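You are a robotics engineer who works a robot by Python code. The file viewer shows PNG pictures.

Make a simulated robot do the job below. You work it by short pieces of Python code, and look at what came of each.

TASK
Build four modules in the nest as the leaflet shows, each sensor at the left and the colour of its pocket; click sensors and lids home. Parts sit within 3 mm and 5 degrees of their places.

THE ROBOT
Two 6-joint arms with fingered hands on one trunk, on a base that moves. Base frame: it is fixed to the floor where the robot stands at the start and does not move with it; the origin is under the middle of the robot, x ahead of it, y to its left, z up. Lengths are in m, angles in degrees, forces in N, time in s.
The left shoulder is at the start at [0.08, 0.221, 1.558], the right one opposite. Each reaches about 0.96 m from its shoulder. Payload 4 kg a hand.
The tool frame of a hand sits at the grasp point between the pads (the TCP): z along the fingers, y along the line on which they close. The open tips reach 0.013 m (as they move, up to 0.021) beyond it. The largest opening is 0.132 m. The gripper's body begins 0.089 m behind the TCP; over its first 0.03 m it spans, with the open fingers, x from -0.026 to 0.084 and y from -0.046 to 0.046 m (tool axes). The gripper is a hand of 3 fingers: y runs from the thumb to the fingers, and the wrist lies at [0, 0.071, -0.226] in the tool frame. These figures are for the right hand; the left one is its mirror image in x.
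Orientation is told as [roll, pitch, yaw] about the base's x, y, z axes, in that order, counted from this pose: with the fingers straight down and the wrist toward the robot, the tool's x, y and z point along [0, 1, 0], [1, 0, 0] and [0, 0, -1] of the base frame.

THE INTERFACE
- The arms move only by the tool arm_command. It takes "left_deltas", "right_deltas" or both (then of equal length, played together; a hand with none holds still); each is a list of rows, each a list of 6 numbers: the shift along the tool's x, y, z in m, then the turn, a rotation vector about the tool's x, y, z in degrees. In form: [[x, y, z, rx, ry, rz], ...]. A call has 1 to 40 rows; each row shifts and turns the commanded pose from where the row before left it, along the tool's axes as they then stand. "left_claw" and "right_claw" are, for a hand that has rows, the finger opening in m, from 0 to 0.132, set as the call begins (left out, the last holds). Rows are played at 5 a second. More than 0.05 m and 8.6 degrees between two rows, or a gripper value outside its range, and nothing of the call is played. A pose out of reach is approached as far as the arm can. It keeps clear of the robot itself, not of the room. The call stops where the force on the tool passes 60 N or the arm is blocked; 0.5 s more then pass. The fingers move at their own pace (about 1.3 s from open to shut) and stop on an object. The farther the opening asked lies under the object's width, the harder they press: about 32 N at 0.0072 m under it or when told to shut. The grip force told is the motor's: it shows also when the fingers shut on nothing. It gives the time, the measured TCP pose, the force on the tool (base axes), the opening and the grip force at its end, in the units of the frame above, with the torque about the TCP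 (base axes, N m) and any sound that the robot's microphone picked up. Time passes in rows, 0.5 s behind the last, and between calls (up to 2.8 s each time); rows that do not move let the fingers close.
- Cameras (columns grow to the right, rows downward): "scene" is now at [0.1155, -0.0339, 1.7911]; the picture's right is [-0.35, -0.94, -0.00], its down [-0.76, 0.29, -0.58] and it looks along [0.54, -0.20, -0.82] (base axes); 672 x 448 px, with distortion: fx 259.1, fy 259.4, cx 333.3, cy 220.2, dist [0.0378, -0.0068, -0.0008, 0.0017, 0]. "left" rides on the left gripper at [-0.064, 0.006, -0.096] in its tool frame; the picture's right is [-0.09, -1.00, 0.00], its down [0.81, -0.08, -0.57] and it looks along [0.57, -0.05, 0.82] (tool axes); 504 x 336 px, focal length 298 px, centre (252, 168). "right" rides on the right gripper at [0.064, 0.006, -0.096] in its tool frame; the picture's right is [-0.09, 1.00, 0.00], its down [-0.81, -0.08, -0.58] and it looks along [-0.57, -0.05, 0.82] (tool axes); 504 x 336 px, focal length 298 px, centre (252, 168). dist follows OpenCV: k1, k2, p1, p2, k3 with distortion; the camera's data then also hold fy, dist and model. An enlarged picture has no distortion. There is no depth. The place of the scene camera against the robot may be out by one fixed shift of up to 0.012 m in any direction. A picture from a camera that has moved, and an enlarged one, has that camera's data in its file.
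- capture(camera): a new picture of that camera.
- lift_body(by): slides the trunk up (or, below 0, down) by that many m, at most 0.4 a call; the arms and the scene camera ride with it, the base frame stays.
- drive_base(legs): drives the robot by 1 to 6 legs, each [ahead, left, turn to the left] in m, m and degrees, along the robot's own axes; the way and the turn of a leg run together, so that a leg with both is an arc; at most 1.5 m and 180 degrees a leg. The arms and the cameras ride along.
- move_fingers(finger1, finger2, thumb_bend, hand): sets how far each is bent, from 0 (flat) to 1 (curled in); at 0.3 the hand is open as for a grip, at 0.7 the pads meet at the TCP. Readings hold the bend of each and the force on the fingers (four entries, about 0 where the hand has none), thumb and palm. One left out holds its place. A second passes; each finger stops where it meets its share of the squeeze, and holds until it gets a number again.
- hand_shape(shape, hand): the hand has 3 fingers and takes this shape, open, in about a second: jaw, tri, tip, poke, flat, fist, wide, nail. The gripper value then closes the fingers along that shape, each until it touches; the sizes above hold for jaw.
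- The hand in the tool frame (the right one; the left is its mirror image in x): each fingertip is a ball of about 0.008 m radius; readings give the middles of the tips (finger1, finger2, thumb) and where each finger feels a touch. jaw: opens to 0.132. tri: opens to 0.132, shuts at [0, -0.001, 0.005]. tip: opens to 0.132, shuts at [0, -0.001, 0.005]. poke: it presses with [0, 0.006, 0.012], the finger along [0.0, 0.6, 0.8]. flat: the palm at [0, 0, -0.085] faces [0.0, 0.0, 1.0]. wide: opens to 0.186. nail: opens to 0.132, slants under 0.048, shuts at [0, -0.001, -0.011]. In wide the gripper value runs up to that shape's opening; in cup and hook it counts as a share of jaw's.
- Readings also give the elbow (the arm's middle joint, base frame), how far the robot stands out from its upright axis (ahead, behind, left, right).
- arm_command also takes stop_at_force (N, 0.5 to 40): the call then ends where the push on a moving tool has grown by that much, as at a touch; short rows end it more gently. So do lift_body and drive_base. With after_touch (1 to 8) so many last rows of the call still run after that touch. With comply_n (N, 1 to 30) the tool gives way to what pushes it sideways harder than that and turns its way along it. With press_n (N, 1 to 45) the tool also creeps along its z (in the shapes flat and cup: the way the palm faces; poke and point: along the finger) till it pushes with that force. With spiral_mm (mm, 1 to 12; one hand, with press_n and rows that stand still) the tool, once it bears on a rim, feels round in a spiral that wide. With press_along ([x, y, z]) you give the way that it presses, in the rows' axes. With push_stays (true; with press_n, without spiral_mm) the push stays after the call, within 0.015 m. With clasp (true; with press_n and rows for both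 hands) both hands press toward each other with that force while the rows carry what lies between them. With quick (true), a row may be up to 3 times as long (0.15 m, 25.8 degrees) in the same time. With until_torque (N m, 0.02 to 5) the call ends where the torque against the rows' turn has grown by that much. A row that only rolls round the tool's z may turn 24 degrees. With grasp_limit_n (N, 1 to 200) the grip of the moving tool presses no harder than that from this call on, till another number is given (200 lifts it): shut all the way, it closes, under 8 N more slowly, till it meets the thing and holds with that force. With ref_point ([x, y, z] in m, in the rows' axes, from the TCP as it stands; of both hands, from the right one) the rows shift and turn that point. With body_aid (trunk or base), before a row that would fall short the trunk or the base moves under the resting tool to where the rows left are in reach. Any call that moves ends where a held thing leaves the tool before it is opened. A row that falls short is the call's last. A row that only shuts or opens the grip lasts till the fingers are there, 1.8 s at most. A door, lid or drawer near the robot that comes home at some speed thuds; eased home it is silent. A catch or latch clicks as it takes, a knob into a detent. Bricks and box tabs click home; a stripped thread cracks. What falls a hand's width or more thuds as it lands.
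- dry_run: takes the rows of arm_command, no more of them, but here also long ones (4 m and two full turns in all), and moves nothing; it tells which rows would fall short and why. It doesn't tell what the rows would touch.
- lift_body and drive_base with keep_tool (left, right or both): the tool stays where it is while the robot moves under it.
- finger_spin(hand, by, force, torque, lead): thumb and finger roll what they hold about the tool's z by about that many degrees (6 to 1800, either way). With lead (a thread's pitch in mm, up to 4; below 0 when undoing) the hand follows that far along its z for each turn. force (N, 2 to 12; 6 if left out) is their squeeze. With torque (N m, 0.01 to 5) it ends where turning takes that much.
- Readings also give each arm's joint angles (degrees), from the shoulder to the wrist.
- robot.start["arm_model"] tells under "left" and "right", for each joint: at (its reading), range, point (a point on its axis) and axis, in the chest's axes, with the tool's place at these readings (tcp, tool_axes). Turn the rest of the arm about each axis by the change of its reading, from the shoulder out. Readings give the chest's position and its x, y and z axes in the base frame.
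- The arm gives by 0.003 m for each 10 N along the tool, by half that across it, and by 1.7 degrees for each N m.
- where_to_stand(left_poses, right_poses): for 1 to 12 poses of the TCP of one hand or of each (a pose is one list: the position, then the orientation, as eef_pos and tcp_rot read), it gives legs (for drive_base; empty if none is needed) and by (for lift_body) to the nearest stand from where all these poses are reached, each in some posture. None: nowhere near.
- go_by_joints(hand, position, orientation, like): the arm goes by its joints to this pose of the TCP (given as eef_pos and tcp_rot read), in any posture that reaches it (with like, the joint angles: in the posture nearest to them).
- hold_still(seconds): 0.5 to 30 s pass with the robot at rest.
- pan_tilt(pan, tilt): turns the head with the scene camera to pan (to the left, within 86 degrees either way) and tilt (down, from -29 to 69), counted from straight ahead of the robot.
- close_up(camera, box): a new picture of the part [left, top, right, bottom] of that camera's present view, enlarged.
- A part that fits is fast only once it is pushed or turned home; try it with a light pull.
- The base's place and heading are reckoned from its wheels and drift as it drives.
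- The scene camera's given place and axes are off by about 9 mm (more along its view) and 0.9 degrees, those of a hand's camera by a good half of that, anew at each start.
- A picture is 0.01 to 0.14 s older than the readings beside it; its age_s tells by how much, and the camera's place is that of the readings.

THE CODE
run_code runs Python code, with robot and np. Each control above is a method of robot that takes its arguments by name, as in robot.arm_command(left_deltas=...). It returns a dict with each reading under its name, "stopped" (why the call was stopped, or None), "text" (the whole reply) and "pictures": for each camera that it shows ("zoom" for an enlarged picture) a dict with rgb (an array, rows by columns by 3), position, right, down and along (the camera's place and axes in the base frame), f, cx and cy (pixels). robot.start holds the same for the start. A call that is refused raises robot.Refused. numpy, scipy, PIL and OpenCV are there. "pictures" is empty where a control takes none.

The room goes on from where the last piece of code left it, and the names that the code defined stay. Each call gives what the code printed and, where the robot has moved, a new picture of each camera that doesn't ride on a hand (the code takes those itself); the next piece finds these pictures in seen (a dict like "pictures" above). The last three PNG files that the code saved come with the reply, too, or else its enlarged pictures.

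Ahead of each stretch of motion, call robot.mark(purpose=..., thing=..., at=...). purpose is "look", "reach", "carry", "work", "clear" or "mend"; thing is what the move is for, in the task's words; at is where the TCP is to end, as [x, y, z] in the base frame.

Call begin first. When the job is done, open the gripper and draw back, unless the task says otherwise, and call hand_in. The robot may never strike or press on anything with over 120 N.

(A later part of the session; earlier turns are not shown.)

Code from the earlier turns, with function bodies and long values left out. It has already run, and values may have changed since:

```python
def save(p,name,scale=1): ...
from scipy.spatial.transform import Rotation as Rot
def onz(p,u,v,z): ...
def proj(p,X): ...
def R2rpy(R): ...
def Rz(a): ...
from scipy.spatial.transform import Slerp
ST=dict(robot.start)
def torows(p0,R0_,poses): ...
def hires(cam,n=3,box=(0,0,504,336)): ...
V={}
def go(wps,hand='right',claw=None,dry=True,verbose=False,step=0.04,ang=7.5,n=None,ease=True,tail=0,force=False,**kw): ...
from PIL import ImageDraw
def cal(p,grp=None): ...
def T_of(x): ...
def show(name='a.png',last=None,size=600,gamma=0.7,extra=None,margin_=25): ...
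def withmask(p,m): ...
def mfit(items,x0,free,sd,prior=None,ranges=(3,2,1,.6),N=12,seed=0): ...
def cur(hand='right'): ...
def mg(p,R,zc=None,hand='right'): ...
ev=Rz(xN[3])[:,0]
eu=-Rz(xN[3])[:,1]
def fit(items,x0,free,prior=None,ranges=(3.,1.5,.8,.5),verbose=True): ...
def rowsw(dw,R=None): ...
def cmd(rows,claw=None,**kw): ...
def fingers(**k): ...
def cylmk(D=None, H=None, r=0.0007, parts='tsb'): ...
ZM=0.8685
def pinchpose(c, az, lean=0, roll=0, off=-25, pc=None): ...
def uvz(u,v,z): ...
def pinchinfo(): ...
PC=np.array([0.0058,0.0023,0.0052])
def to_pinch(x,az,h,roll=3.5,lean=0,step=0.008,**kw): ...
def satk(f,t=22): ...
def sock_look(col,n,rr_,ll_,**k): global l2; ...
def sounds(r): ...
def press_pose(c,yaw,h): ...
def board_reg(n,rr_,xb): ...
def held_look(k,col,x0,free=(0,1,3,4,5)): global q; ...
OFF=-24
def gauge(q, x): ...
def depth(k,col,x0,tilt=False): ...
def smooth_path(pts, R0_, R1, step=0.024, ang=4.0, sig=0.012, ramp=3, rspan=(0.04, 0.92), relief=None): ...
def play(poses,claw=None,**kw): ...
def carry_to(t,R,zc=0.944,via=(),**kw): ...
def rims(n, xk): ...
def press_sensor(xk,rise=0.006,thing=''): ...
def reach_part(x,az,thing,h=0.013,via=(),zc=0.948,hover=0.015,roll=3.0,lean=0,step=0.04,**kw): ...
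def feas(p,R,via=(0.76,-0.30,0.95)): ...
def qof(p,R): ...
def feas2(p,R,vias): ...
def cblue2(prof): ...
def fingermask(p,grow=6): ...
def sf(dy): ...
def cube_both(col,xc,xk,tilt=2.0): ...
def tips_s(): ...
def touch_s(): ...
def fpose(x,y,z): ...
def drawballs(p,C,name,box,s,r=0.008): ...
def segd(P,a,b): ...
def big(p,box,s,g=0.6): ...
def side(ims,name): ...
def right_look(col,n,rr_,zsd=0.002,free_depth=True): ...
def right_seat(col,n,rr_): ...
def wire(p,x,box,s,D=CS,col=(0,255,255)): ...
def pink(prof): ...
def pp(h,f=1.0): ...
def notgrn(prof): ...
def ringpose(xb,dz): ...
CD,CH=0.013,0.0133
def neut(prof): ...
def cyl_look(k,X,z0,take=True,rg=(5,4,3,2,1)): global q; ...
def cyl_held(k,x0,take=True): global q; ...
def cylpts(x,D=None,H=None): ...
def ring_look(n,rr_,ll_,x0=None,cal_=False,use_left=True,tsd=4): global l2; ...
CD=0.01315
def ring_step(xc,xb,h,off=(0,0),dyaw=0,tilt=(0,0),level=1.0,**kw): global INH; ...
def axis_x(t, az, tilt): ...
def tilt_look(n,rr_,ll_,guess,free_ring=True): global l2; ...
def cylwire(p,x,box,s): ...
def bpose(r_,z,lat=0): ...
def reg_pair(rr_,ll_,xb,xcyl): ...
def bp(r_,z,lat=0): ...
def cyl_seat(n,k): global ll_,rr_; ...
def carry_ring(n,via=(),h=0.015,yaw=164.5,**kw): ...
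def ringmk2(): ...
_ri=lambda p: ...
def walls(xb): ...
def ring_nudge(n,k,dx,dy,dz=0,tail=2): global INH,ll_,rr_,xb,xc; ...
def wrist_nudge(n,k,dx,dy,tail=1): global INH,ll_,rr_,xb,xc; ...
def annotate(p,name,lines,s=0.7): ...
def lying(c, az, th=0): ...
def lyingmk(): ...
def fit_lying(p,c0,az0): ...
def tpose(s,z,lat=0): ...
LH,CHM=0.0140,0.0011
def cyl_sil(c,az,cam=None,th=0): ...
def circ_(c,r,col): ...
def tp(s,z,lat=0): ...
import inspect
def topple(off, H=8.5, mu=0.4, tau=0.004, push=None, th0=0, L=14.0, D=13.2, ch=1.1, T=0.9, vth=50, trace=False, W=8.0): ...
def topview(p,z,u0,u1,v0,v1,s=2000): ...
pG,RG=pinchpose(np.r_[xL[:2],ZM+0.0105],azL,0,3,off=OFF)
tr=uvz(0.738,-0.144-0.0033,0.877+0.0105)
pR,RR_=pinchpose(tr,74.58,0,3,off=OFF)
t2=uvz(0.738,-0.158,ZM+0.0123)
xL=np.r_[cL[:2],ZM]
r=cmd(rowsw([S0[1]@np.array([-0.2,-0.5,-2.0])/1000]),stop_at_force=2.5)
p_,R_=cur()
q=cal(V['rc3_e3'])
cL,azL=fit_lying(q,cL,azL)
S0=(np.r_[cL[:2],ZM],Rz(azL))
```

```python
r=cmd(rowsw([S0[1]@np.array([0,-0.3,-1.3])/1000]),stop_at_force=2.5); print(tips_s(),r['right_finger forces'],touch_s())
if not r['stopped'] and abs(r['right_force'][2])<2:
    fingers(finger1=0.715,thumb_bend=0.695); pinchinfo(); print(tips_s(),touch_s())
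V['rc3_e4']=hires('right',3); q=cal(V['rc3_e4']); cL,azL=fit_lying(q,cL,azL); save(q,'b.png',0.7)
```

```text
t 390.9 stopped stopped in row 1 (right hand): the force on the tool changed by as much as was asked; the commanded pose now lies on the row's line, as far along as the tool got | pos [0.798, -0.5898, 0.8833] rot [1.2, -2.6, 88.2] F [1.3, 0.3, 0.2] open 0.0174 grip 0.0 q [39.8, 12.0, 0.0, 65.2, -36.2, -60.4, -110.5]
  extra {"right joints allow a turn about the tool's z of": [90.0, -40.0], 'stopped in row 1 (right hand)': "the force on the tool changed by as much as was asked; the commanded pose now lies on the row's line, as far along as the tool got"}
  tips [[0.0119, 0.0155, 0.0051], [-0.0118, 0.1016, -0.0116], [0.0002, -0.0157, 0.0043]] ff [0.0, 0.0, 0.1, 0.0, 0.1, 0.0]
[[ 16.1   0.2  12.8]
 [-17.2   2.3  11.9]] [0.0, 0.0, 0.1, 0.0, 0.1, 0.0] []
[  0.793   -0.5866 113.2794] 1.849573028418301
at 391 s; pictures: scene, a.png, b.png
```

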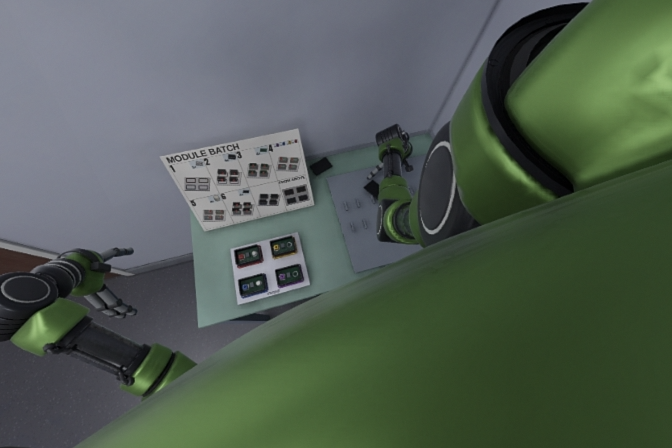

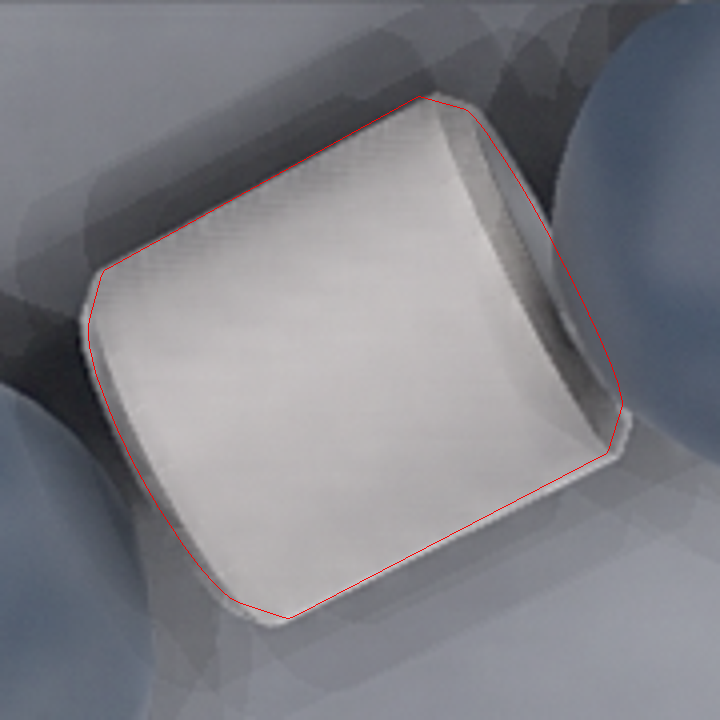

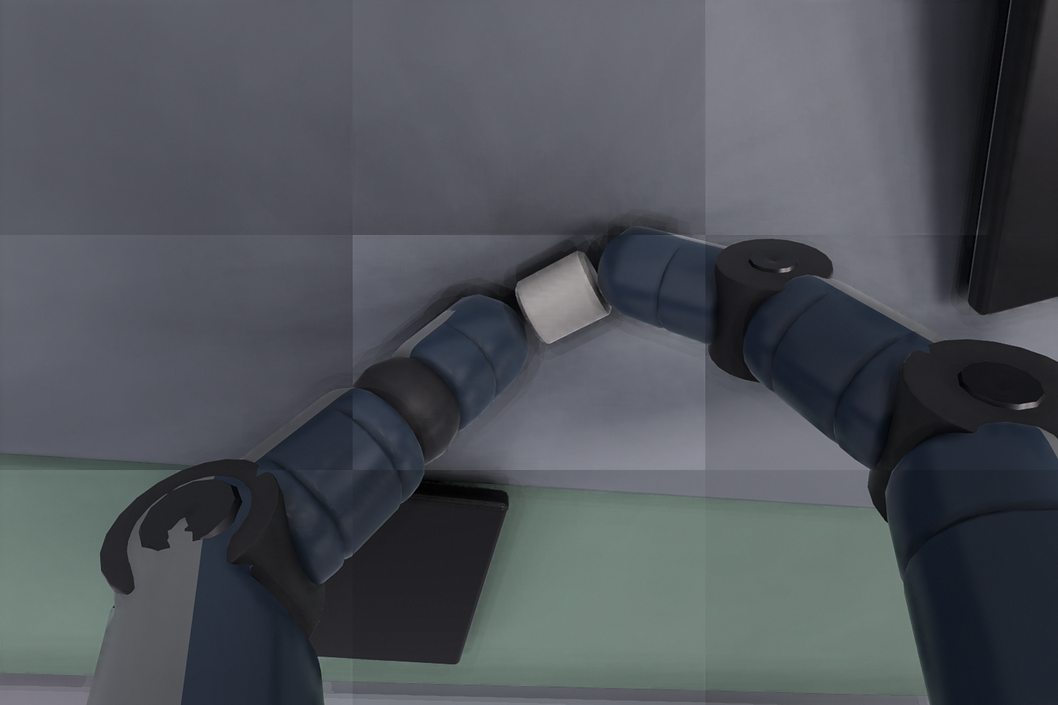

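```python
fingers(finger1=0.715,thumb_bend=0.695); pinchinfo(); print(tips_s(),touch_s())
V['rc3_e5']=hires('right',3); q=cal(V['rc3_e5']); cL,azL=fit_lying(q,cL,azL); save(q,'b.png',0.7)
```

```text
t 392.3 stopped None | pos [0.7974, -0.5898, 0.8834] rot [1.1, -2.6, 88.2] F [0.4, -1.0, 1.5] open 0.0128 grip 2.6 q [39.8, 11.9, 0.0, 65.3, -36.2, -60.4, -110.5]
  extra {'left_mean force': [0.04, -0.15, 0.04], 'right_mean force': [0.29, -0.55, 0.93], 'right_touch': [[0.0095, 0.0094, 0.0054], None, [0.0029, -0.0035, 0.0055]]}
  tips [[0.0116, 0.0155, 0.0066], [-0.0118, 0.1016, -0.0116], [-0.0001, -0.0109, 0.0036]] bend [0.66, 0.03, 0.69] ff [2.2, 0.0, 0.0, 0.1, 3.5, 0.0]
D 29.0 ff 2.2,3.5 contacts below the tips -0.5 1.1
[[ 16.3   0.4  11.3]
 [-12.7   0.6  12.9]] [array([ 9.8,  1. , 12.2]), None, array([-4.6,  0.3, 11.4])]
[  0.793   -0.585  119.9063] 2.582469070071091
at 392 s; pictures: scene, a.png, b.png
```

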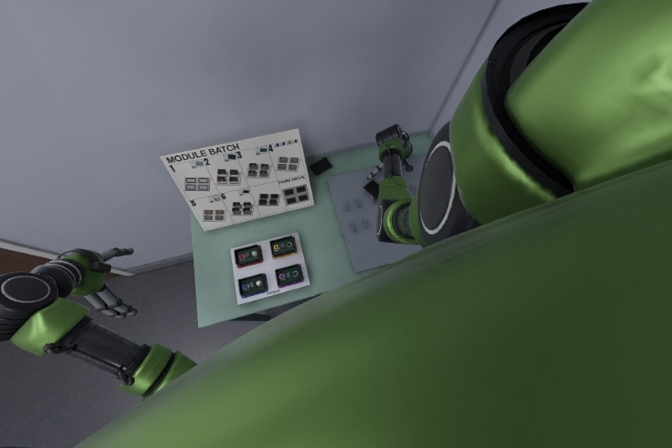

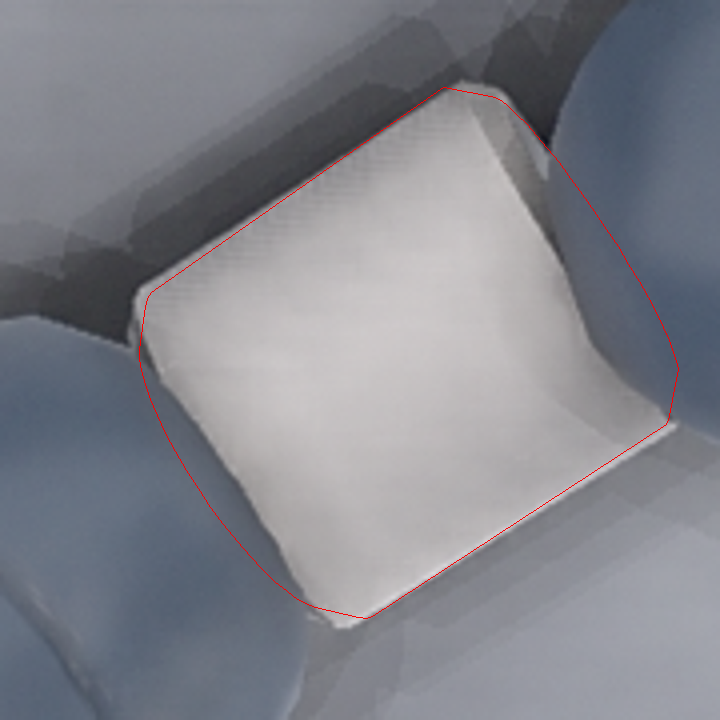

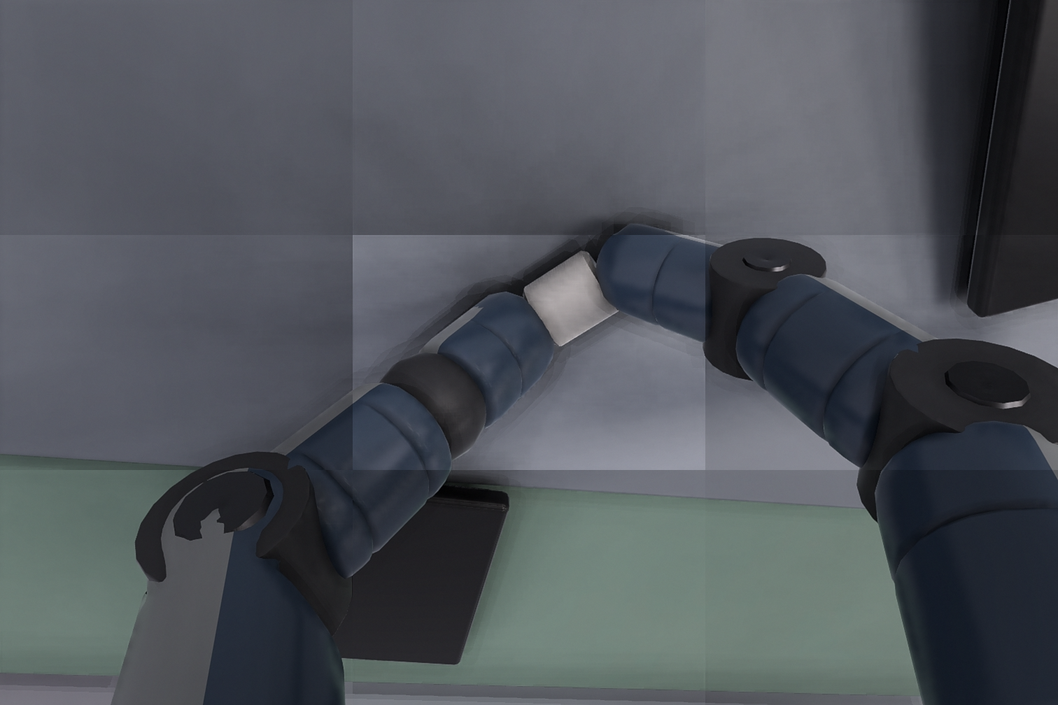

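```python
p_,R_=cur(); T=p_+np.array(ST['right_fingertips'])[[0,2]]@R_.T; cm=T.mean(0); PCe=R_.T@(cm-p_); print(PCe)
Rt=Rz(74.58-115.5)@R_; tr=uvz(0.738,-0.144-0.003,0.877+0.0115+0.005); pt=tr-Rt@PCe
robot.mark(purpose='mend',thing='fallen white cylinder',at=[float(a) for a in pt])
zc=p_[2]+0.021; dd=p_-cm; dd[2]=0
pts=[p_,p_+[0,0,0.016],np.r_[(uvz(0.86,-0.345,0)+dd)[:2],zc],np.r_[(uvz(0.785,-0.30,0)+dd)[:2],zc],np.r_[pt[:2]+(-ev*0.03)[:2],zc],pt]
r=play(smooth_path(pts,R_,Rt,step=0.028,ang=5,sig=0.008,ramp=2)); pinchinfo()
V['rc3_e6']=hires('right',3); q=cal(V['rc3_e6']); save(q,'b.png',0.7)
```

```text
[0.0058 0.0023 0.0051]
rows 14 ik ((np.float64(10.3), 5, 13), array([  11.,  -14.,    0.,   96.,  -30., -105.,  -56.]))
t 396.2 stopped None | pos [0.6763, -0.3455, 0.8961] rot [1.2, -2.6, 47.0] F [-0.3, 0.4, -0.2] open 0.0131 grip 2.3 q [11.0, -14.4, 0.0, 96.1, -29.6, -104.6, -55.8]
  extra {'right_touch': [[0.0084, 0.009, 0.0058], None, [0.0032, -0.0042, 0.0057]], "right joints allow a turn about the tool's z of": [20.0, -90.0]}
  tips [[0.0116, 0.0155, 0.0066], [-0.0118, 0.1016, -0.0116], [-0.0001, -0.0109, 0.0036]] ff [2.1, 0.0, 0.0, 0.0, 2.1, 0.0]
D 29.0 ff 2.1,2.1 contacts below the tips -0.0 1.3
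at 396 s; pictures: scene, b.png
```

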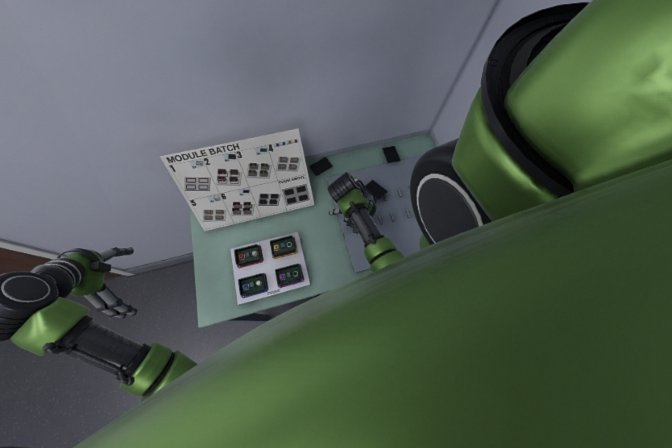

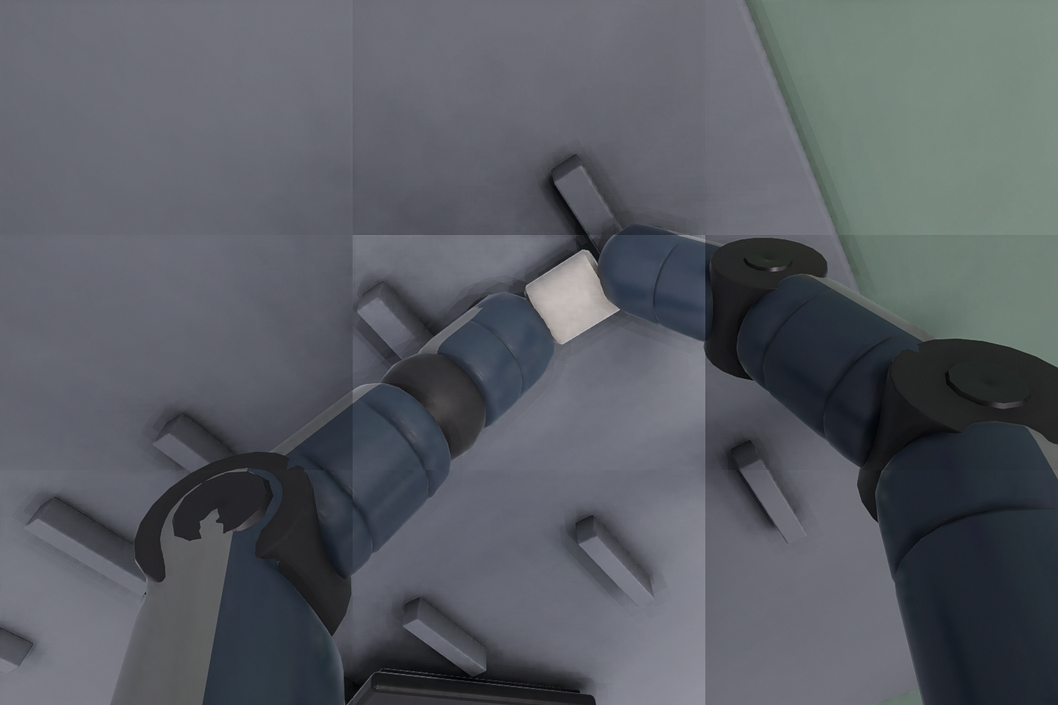

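```python
def wire(p,segs,box,s,g=0.7):
    im=big(p,box,s,g); d=ImageDraw.Draw(im)
    for P,c in segs:
        uv=(proj(p,np.asarray(P))-np.array(box[:2]))*s; d.line([tuple(a) for a in uv],fill=c)
    return im
def ribsegs(x,L=0.036,W=0.006,H=0.0085):
    t,R=T_of(x); C=np.array([[1,1],[1,-1],[-1,-1],[-1,1],[1,1]])*[L/2,W/2]
    return [(np.c_[C,np.full(5,z)]@R.T+t,c) for z,c in ((H,(255,0,0)),(0,(255,255,0)))]
def lysegs(c,az,th=0):
    R=T_of(lying(c,az,th))[1]; a=np.linspace(0,2*np.pi,49)
    return [(c+np.c_[r_*np.cos(a),r_*np.sin(a),0*a+z-LH/2]@R.T,(0,255,0)) for r_,z in ((CD/2-CHM,0),(CD/2,CHM),(CD/2,LH-CHM),(CD/2-CHM,LH))]
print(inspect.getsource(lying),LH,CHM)
p_,R_=q['tcp']; cm=p_+R_@PCe; print(cm@eu,cm@ev,cm[2])
xr=np.r_[uvz(0.741,-0.141,ZM),74.58-90,0,0]; cc=cm-[0,0,0.0047]
box=(700,190,1000,520)
side([wire(q,ribsegs(xr)+lysegs(cc,76),box,2.5),big(q,box,2.5,0.7)],'a.png')
```

```text
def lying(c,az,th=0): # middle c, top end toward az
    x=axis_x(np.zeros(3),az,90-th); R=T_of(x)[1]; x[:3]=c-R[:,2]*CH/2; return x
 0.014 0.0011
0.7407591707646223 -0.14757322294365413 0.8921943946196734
at 396 s; pictures: a.png
```

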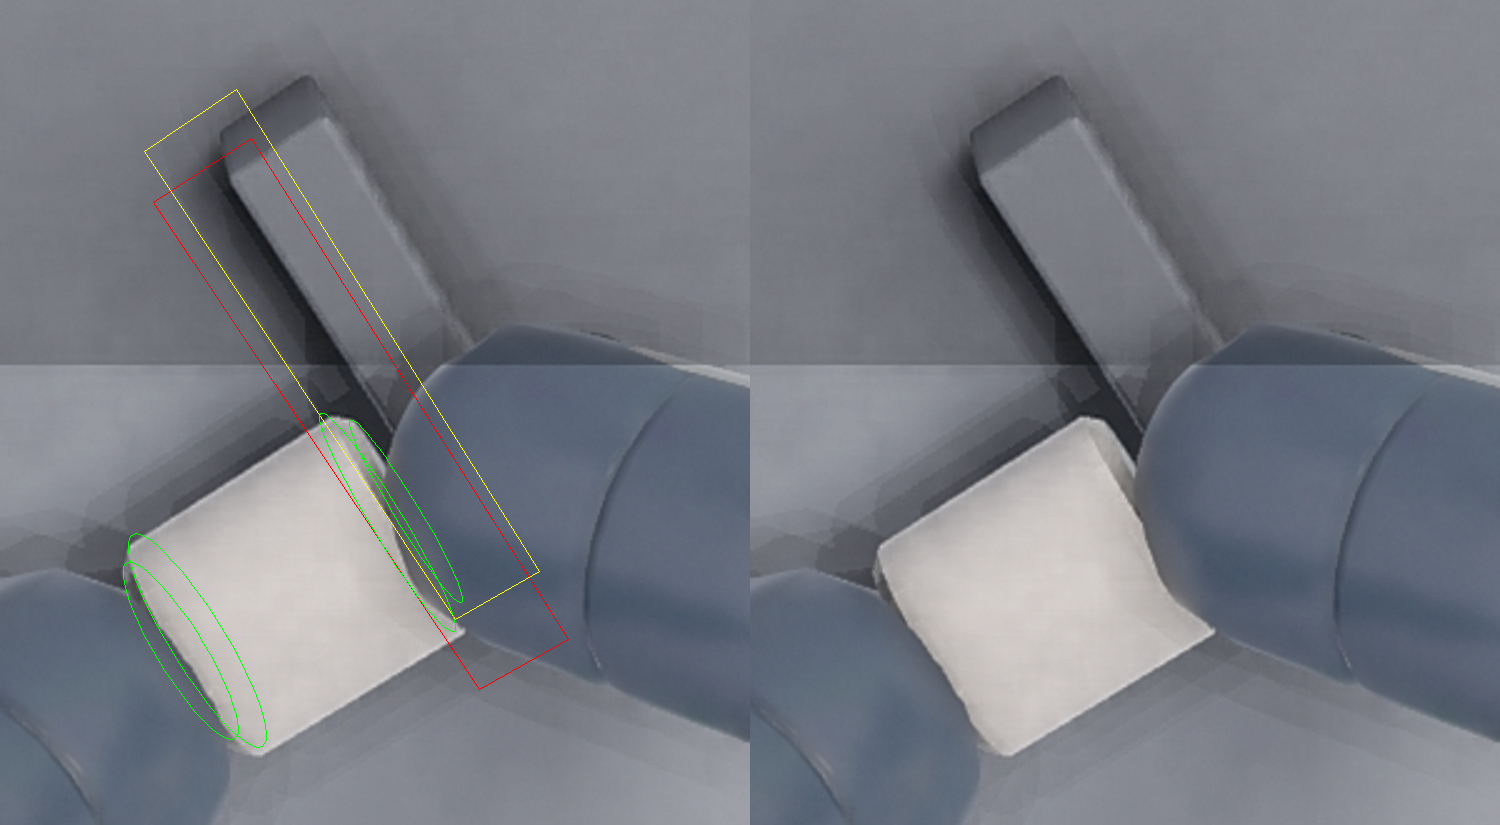

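```python
def px(u,v): return (box[0]+u/2.5,box[1]+v/2.5)
for nm,(u,v),z in (('top FR',(232,180),0.8765),('top FL',(328,118),0.8765),('base FR',(219,133),ZM),('base FL',(311,74),ZM),('edge R',(385,412),0.8765),('edge L',(445,303),0.8765)):
    P=onz(q,*px(u,v),z); print(nm,round(P@eu,4),round(P@ev,4))
# the part from its two sides and its visible corners
def sidesmk():
    def mk(x,cam):
        def fn(x):
            R=T_of(lying(x[:3],x[3],x[4]))[1]; cl=R.T@(cam-x[:3]); a0=np.arctan2(cl[1],cl[0]); rho=np.hypot(cl[0],cl[1]); PP=[];TT=[];NN=[]
            for s in (-1,1):
                a=a0+s*np.arccos(CD/2/rho); n=np.array([np.cos(a),np.sin(a),0]); z=np.linspace(-.005,.005,14)
                PP.append(n*CD/2+z[:,None]*[0,0,1]);TT.append(np.tile([0,0,1.],(14,1)));NN.append(np.tile(n,(14,1)))
            return np.vstack(PP)@R.T+x[:3],np.vstack(TT)@R.T,np.vstack(NN)@R.T
        return fn
    return mk
xs_=fit([(q,sidesmk(),'light')],np.r_[cc,76,0,0],[0,1,2,3],prior={0:(cc[0],.001),1:(cc[1],.001)},ranges=(1,.6,.4)); print(xs_,xs_[:3]@eu,xs_[:3]@ev)
side([wire(q,lysegs(xs_[:3],xs_[3]),(720,320,920,520),4)],'a.png')
```

```text
top FR 0.7244 -0.14
top FL 0.7244 -0.1342
base FR 0.7245 -0.1401
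base FL 0.7245 -0.1342
edge R 0.7403 -0.1399
edge L 0.7366 -0.134
   n 28/28 med|e| 0.09px in1px 1.00 px/mm 7.7
   sd [0.53 0.98 0.93 1.43]
[ 0.6751 -0.3392  0.8879 76.0885  0.      0.    ] 0.7409986941183236 -0.14756692411068761
at 396 s; pictures: a.png
```

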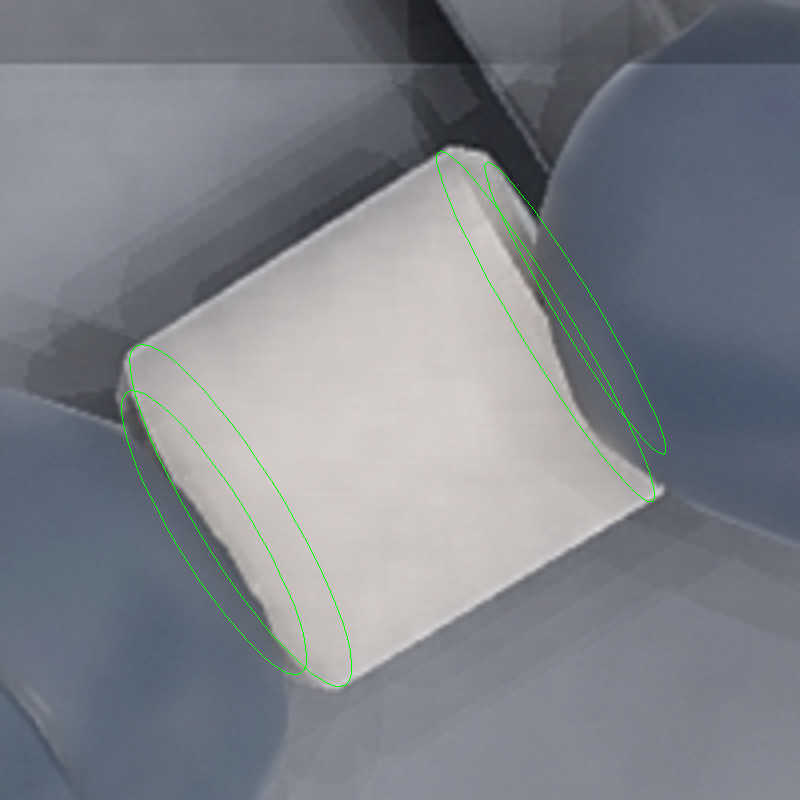

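```python
cin=R_.T@(xs_[:3]-p_)
r=cmd(rowsw([ev*0.0040+[0,0,-0.0015],ev*0.0004+[0,0,-0.0026]])+[[0.]*6],grasp_limit_n=3); pinchinfo()
V['rc3_e7']=hires('right',3); q=cal(V['rc3_e7']); p_,R_=q['tcp']; cc=p_+R_@cin; print(cc@eu,cc@ev,cc[2])
xs_=fit([(q,sidesmk(),'light')],np.r_[cc,76,0,0],[0,1,2,3],prior={0:(cc[0],.001),1:(cc[1],.001)},ranges=(1,.6,.4)); print(xs_,xs_[:3]@eu,xs_[:3]@ev)
xr=np.r_[uvz(0.7424,-0.137,ZM),74.58-90,0,0]; box=(660,170,960,500)
side([wire(q,ribsegs(xr,H=0.008)+lysegs(xs_[:3],xs_[3]),box,2.5),big(q,box,2.5,0.7)],'a.png')
```

```text
t 397.0 stopped None | pos [0.6769, -0.3418, 0.8929] rot [1.2, -2.6, 47.0] F [-1.2, 0.5, -0.1] open 0.0131 grip 1.9 q [10.0, -14.1, 0.0, 95.2, -29.2, -104.5, -54.7]
  extra {'right_touch': [[0.009, 0.0093, 0.0061], None, [0.003, -0.0042, 0.0047]], "right joints allow a turn about the tool's z of": [20.0, -100.0]}
  tips [[0.0123, 0.0137, 0.0064], [-0.0118, 0.1016, -0.0116], [-0.0001, -0.0109, 0.0036]] ff [2.0, 0.1, 0.1, 0.0, 2.0, 0.0]
D 27.7 ff 2.0,2.0 contacts below the tips 0.2 0.3
0.7402248729562751 -0.14394866936915712 0.8840093704974445
   n 28/28 med|e| 0.09px in1px 1.00 px/mm 7.7
   sd [0.54 0.97 0.93 1.43]
[ 0.6752 -0.3355  0.8838 75.24    0.      0.    ] 0.7400527791653027 -0.14395050671785078
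at 397 s; pictures: scene, a.png
```

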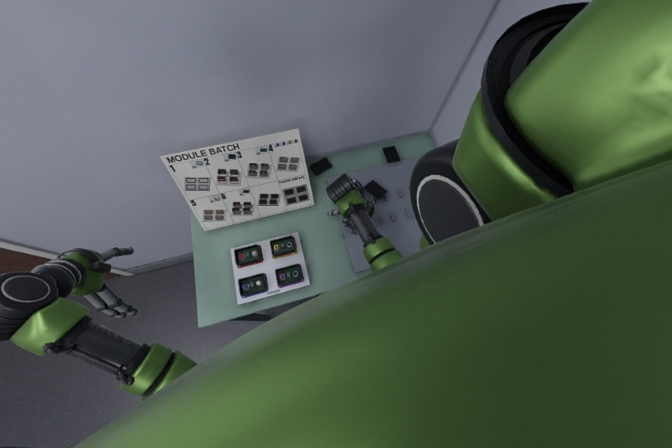

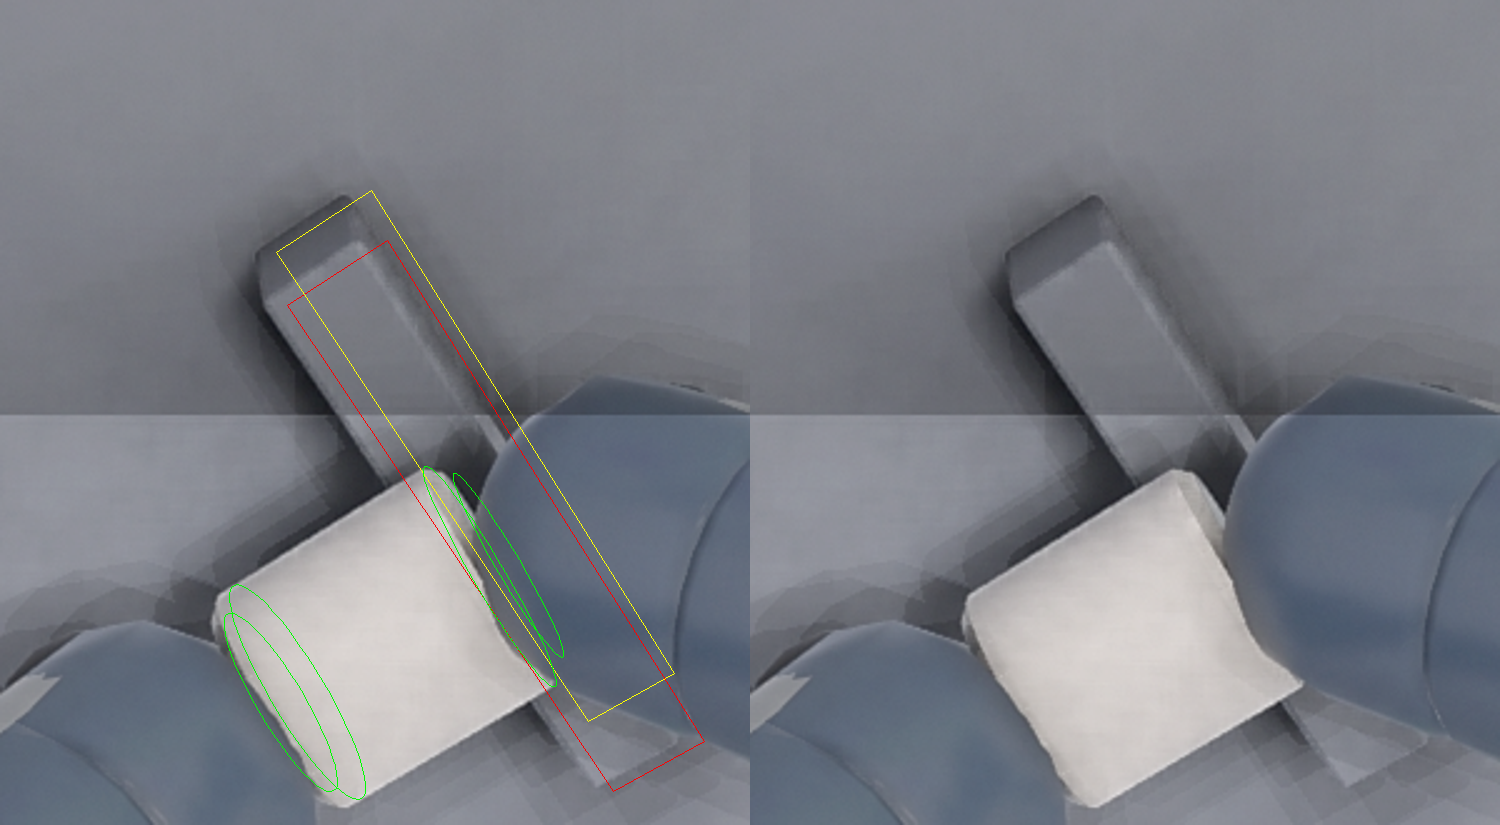

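```python
print(ST['right_bend'])
r=fingers(finger1=0.655,thumb_bend=0.61); print(sounds(r))
V['rc3_e8']=hires('right',3); q=cal(V['rc3_e8']); big(q,(500,170,1100,700),1.6,0.7).save('a.png')
```

```text
[0.66, 0.03, 0.69]
t 398.3 stopped None | pos [0.6769, -0.3418, 0.8929] rot [1.2, -2.6, 47.0] F [0.3, -0.3, 0.1] open 0.0186 grip 0.1 q [10.0, -14.1, 0.0, 95.1, -29.2, -104.5, -54.7]
  extra {'left_mean force': [-0.06, 0.28, -0.11], 'right_mean force': [-0.11, 0.18, 0.12]}
  tips [[0.012, 0.017, 0.0072], [-0.0118, 0.1016, -0.0116], [0.0002, -0.0134, 0.0034]] bend [0.64, 0.03, 0.67] ff [0.0, 0.1, 0.0, 0.0, 0.0, 0.0]
[]
at 400 s; pictures: scene, a.png
```

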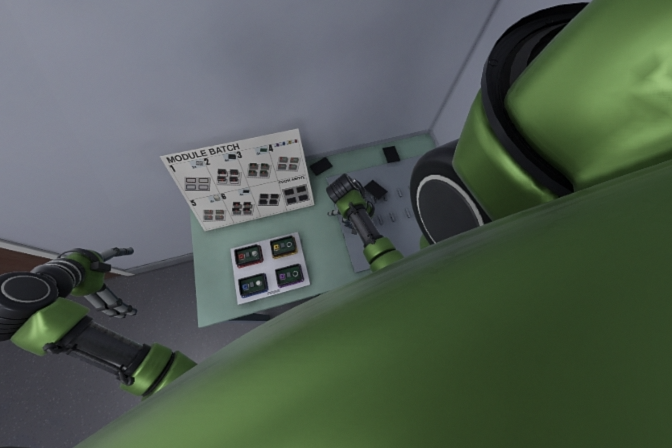

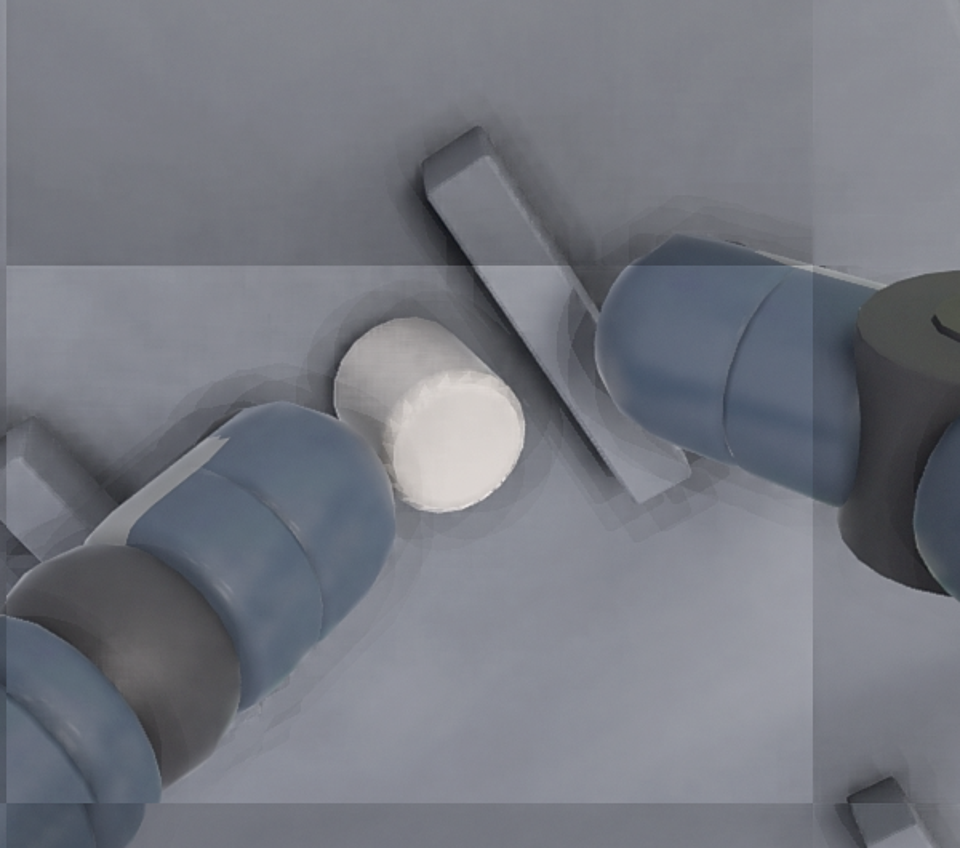

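```python
V['rc3_e9']=hires('right',3); q=cal(V['rc3_e9']); big(q,(500,170,1100,700),1.6,0.7).save('b.png')
P=onz(q,500+458/1.6,170+440/1.6,ZM+0.014); print(P,P@eu,P@ev)
qm=withmask(q,fingermask(q,3))
x=mfit([(qm,cylmk(CD,CH),neut)],np.r_[P[:2],ZM,0,0,0],[0,1,4,5],{0:.001,1:.001,4:5,5:5},N=8,ranges=(2,1.5,1,.6)); x=fit([(qm,cylmk(CD,CH),'any')],x,[0,1,4,5],ranges=(.6,.4)); print(x,x[:3]@eu,x[:3]@ev); show('a.png',size=500)
```

```text
[ 0.6746 -0.3409  0.8825] 0.7409447708927887 -0.14935953614940906
  best 12
   n 21/48 med|e| 1.16px in1px 0.43 px/mm 7.0
   sd [ 0.62  1.31 16.27  5.21]
   n 19/48 med|e| 0.81px in1px 0.68 px/mm 7.0
   sd [0.47 0.26 3.65 4.14]
[  0.6755  -0.3372   0.8685   0.      45.9615 -13.5851] 0.7408470051871706 -0.14548610612761184
at 400 s; pictures: b.png, a.png
```

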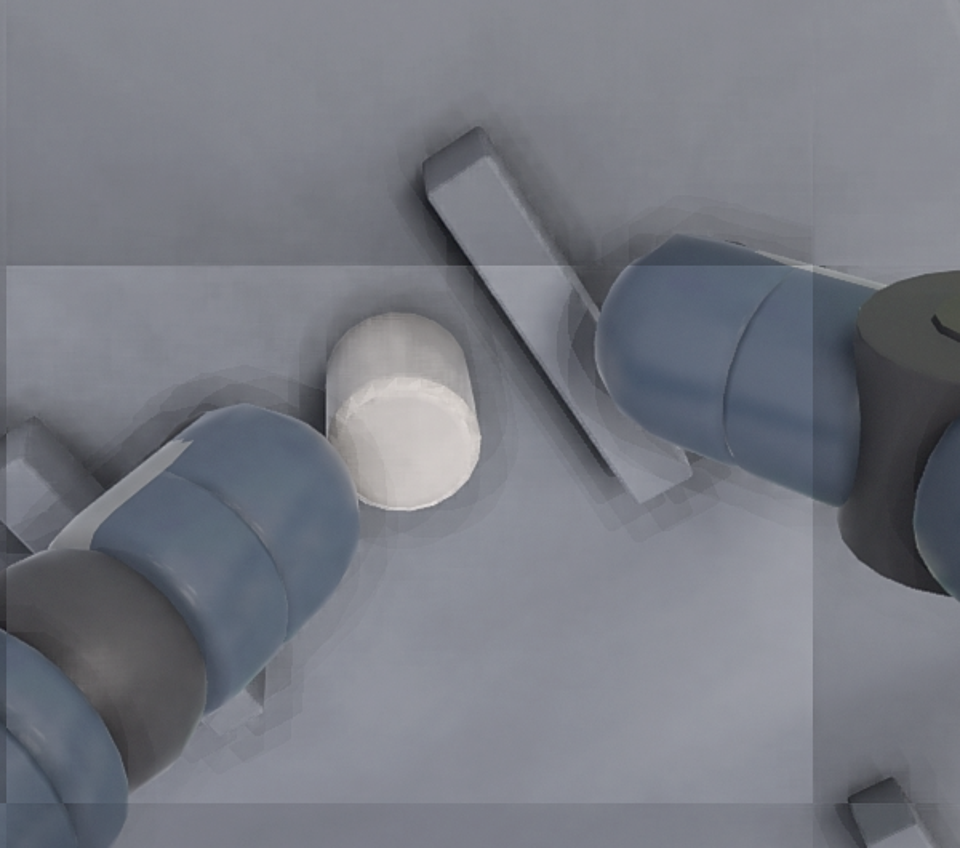

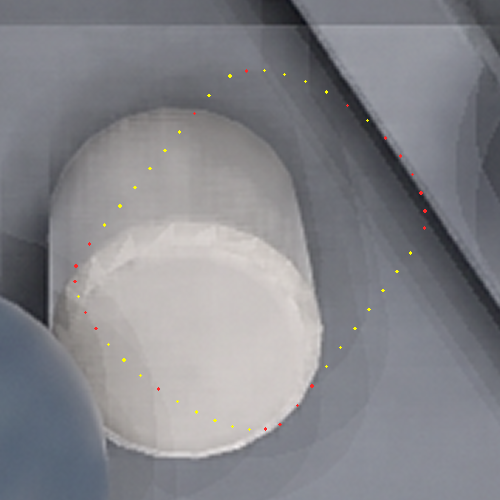

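```python
P=onz(q,500+405/1.6,170+445/1.6,ZM+0.014)
xs=cyl_look('c3_e9',np.r_[P[:2],ZM],ZM,take=False,rg=(2,1.5,1)); print(xs[:3]@eu,xs[:3]@ev)
x=fit([(withmask(q,fingermask(q,3)),cylmk(CD,CH),'any')],xs,[0,1,4,5],ranges=(.6,.4)); print(x)
az=160
pG,RG=pinchpose(np.r_[xs[:2],ZM+0.0123],az,0,3,off=OFF); print(mg(pG,RG)); p0,R_=cur()
print(robot.dry_run(right_deltas=torows(p0,R_,[(p0+[0,0,0.014],R_),(pG+[0,0,0.02],RG),(pG,RG)]))['text'])
```

```text
best 38
   n 44/48 med|e| 0.27px in1px 0.86 px/mm 7.1
   sd [0.22 0.23]
   n 44/48 med|e| 0.21px in1px 0.98 px/mm 7.1
   sd [0.09 0.09]
[ 0.6719 -0.3447  0.8685  0.      0.      0.    ] pinch centre (along,across,up) [ 9.8  0.3 19.7] by size [ 9.8  0.4 20. ]
0.7394144637145703 -0.15373052338656779
   n 44/48 med|e| 0.19px in1px 0.98 px/mm 7.1
   sd [0.19 0.19 1.64 1.52]
[ 0.672  -0.3447  0.8685  0.      0.1524 -0.0994]
40(j1,el102)
every row is in reach
right fingertips at the last pose, as now bent (base frame): [[0.657, -0.338, 0.88], [0.614, -0.263, 0.902], [0.691, -0.355, 0.88]]
at 400 s; pictures: scene, a.png
```

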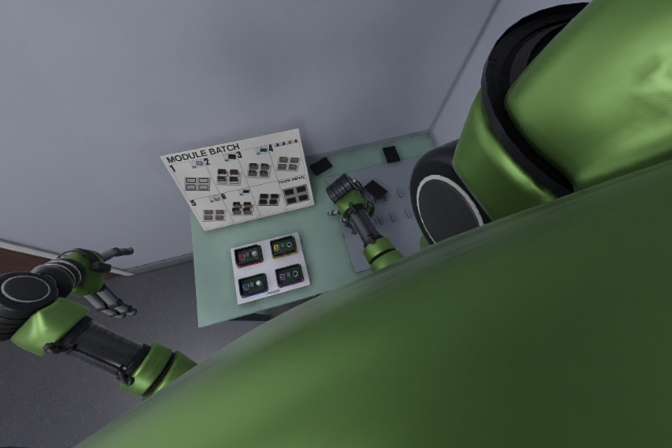

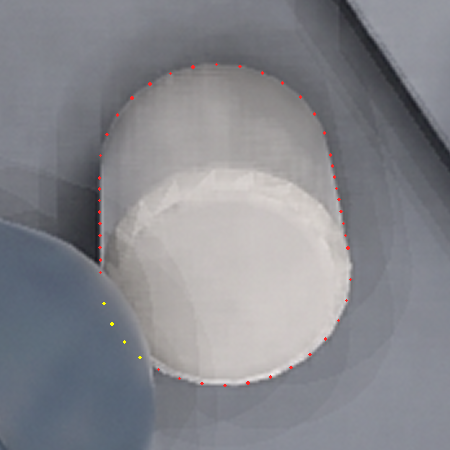

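```python
az=165
pG,RG=pinchpose(np.r_[xs[:2],ZM+0.0123],az,0,3,off=OFF); p0,R_=cur()
robot.mark(purpose='reach',thing='white cylinder',at=[float(a) for a in pG])
Rm=Slerp([0,1],Rot.from_matrix([R_,RG])); c0=p0+R_@PC; c1=pG+RG@PC+[0,0,0.016]
poses=[(p0+[0,0,0.005],R_),(p0+[0,0,0.011],R_)]
w=np.r_[0.4,0.8,np.ones(11),0.8,0.4]; f=np.cumsum(w)/w.sum()
for a in f:
    R=Rm(a).as_matrix(); c=(c0+[0,0,0.011])*(1-a)+c1*a+[0,0,0.004*np.sin(np.pi*a)]; poses.append((c-R@PC,R))
r=play(poses,grasp_limit_n=30)
fingers(finger1=0.635,thumb_bend=0.645)
xs=cyl_look('c3_f1',xs,ZM)
```

```text
rows 17 ik ((np.float64(9.0), 5, 1), array([  13.,  -27.,    0.,  106.,  -25.,  -49., -138.]))
t 404.1 stopped None | pos [0.6766, -0.3409, 0.9009] rot [1.5, -2.7, 140.9] F [0.3, -0.6, -1.2] open 0.0263 grip 0.1 q [12.1, -27.1, 0.0, 105.8, -26.0, -49.1, -137.3]
  extra {"right joints allow a turn about the tool's z of": [100.0, -10.0]}
  tips [[0.013, 0.0159, 0.0058], [-0.0118, 0.1016, -0.0116], [-0.0001, -0.0224, 0.0051]] ff [0.0, 0.0, 0.0, 0.0, 0.1, 0.1]
t 404.9 stopped None | pos [0.6764, -0.341, 0.9009] rot [1.3, -2.5, 140.8] F [1.1, 0.3, -0.2] open 0.0258 grip 0.1 q [12.2, -27.2, 0.0, 105.8, -26.0, -49.0, -137.2]
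  extra {'left_mean force': [0.01, 0.09, 0.0], 'right_mean force': [-0.11, -0.14, -0.03]}
  tips [[0.0119, 0.0198, 0.0067], [-0.0118, 0.1016, -0.0116], [-0.0004, -0.0192, 0.0051]] bend [0.63, 0.03, 0.64] ff [0.0, 0.0, 0.0, 0.0, 0.1, 0.1]
  best 24
   n 45/48 med|e| 1.29px in1px 0.44 px/mm 6.9
   sd [0.23 0.27]
   n 48/48 med|e| 0.17px in1px 0.96 px/mm 6.9
   sd [0.08 0.09]
[ 0.6725 -0.3436  0.8685  0.      0.      0.    ] pinch centre (along,across,up) [ 0.7 -0.1 28.2] by size [ 0.7 -0.1 28.2]
at 405 s; pictures: scene, a.png
```

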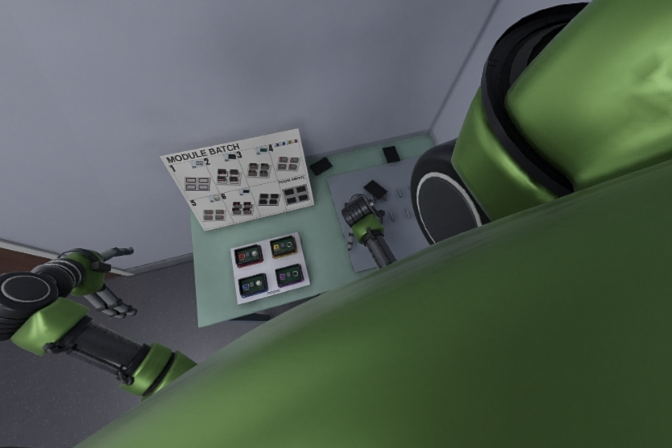

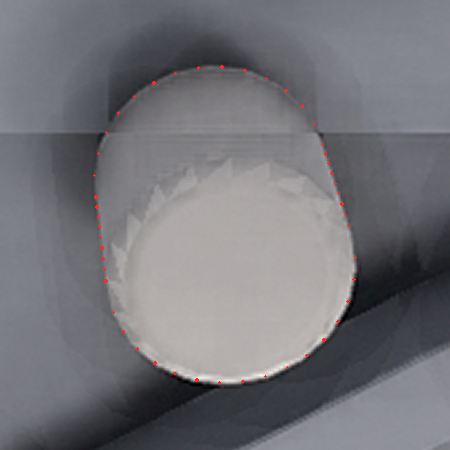

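```python
xt=xs.copy(); xt[:3]+=Rz(az)@np.array([0,-0.0005,0])
r=to_pinch(xt,az,0.0121,roll=3,grasp_limit_n=5)
xs=cyl_look('c3_f2',xs,ZM,rg=(2,1.5,1))
```

```text
right rows 3 ik (np.float64(35.1), 6, 0) [  12.  -26.    0.  102.  -27.  -47. -136.]
t 406.1 stopped None | pos [0.6785, -0.3403, 0.8865] rot [1.1, -2.8, 141.3] F [0.2, 0.7, -0.5] open 0.0258 grip 0.0 q [12.4, -26.3, 0.0, 102.6, -26.1, -46.4, -136.8]
  extra {"right joints allow a turn about the tool's z of": [110.0, -10.0]}
  err mm [ 0.2 -0.4  0.1] deg [ 0.2  -0.04  0.52]
  best 22
   n 43/48 med|e| 0.97px in1px 0.51 px/mm 7.7
   sd [0.24 0.28]
   n 48/48 med|e| 0.20px in1px 1.00 px/mm 7.7
   sd [0.08 0.1 ]
[ 0.672  -0.3449  0.8685  0.      0.      0.    ] pinch centre (along,across,up) [-0.6 -1.5 12.2] by size [-0.6 -1.5 12.1]
at 406 s; pictures: scene, a.png
```

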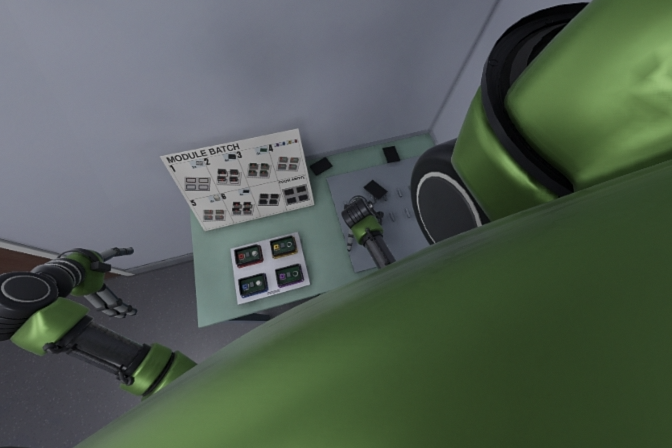

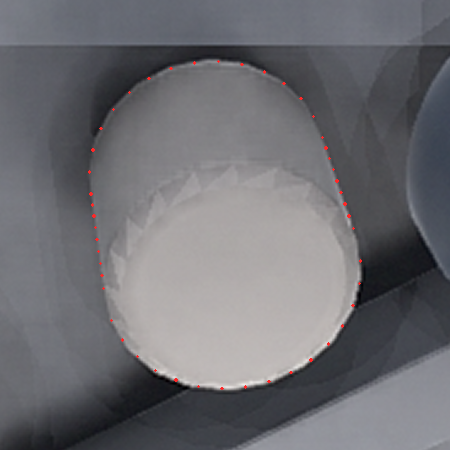

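```python
r=cmd(rowsw([Rz(az)@np.array([0.3,1.0,0])/1000])+[[0.]*6])
xs=cyl_look('c3_f3',xs,ZM,rg=(1.5,1))
```

```text
t 406.8 stopped None | pos [0.6773, -0.3411, 0.8864] rot [1.0, -2.8, 141.2] F [-0.1, -0.1, 0.6] open 0.0258 grip 0.1 q [12.7, -26.5, 0.0, 102.7, -26.0, -46.4, -137.0]
  extra {"right joints allow a turn about the tool's z of": [110.0, -10.0]}
  tips [[0.0119, 0.0198, 0.0067], [-0.0118, 0.1016, -0.0116], [-0.0004, -0.0192, 0.0051]] ff [0.1, 0.1, 0.1, 0.1, 0.0, 0.1]
  best 22
   n 47/48 med|e| 1.39px in1px 0.40 px/mm 7.6
   sd [0.23 0.26]
   n 48/48 med|e| 0.16px in1px 0.98 px/mm 7.6
   sd [0.08 0.1 ]
[ 0.6723 -0.3446  0.8685  0.      0.      0.    ] pinch centre (along,across,up) [ 0.7  0.1 12.6] by size [ 0.7 -0.1 12.4]
at 407 s; pictures: scene, a.png
```

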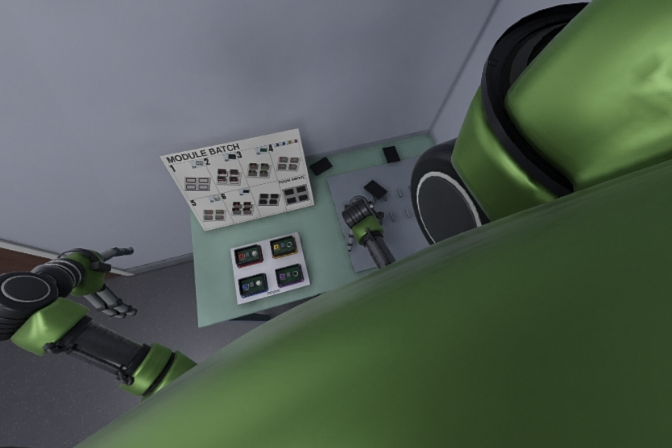

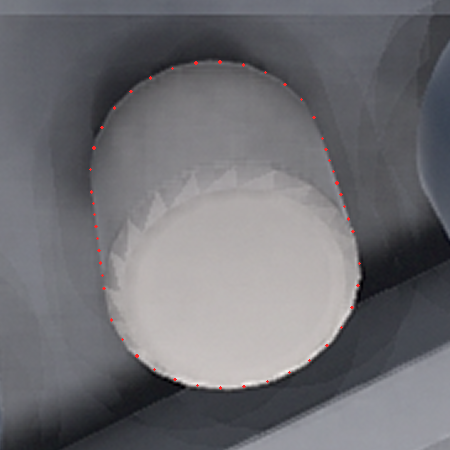

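```python
fingers(finger1=0.715,thumb_bend=0.695); pinchinfo()
x0=xs.copy(); x0[3]=az-90; x=cyl_held('c3_f4',x0)
```

```text
t 408.1 stopped None | pos [0.6773, -0.3411, 0.8866] rot [1.0, -2.8, 141.2] F [0.2, 0.1, 0.9] open 0.0117 grip 2.0 q [12.7, -26.5, 0.0, 102.7, -26.0, -46.4, -137.0]
  extra {'left_mean force': [-0.06, -0.19, 0.0], 'right_mean force': [-0.12, 0.01, -0.13], 'right_touch': [[0.0093, 0.0071, 0.0058], None, [0.0028, -0.0044, 0.0048]]}
  tips [[0.0125, 0.0129, 0.0062], [-0.0118, 0.1016, -0.0116], [0.0001, -0.0107, 0.005]] bend [0.67, 0.03, 0.7] ff [2.1, 0.0, 0.1, 0.0, 2.4, 0.1]
D 26.7 ff 2.1,2.4 contacts below the tips -0.1 -0.5
  best 12
   n 28/48 med|e| 1.21px in1px 0.39 px/mm 7.6
   sd [0.36 0.3 ]
  best 27
   n 29/48 med|e| 0.09px in1px 0.93 px/mm 7.6
   sd [0.19 0.17 1.67 1.58]
[ 0.6727 -0.3448  0.8685 75.      0.2814  0.9575] pinch centre [ 1.1  0.  12.8] by size [ 1.  -0.2 12.2] [ 0.2 -0. ] tips [[13.5, 1.8, 12.5], [-13.1, 0.1, 12.3]]
at 408 s; pictures: scene, a.png
```

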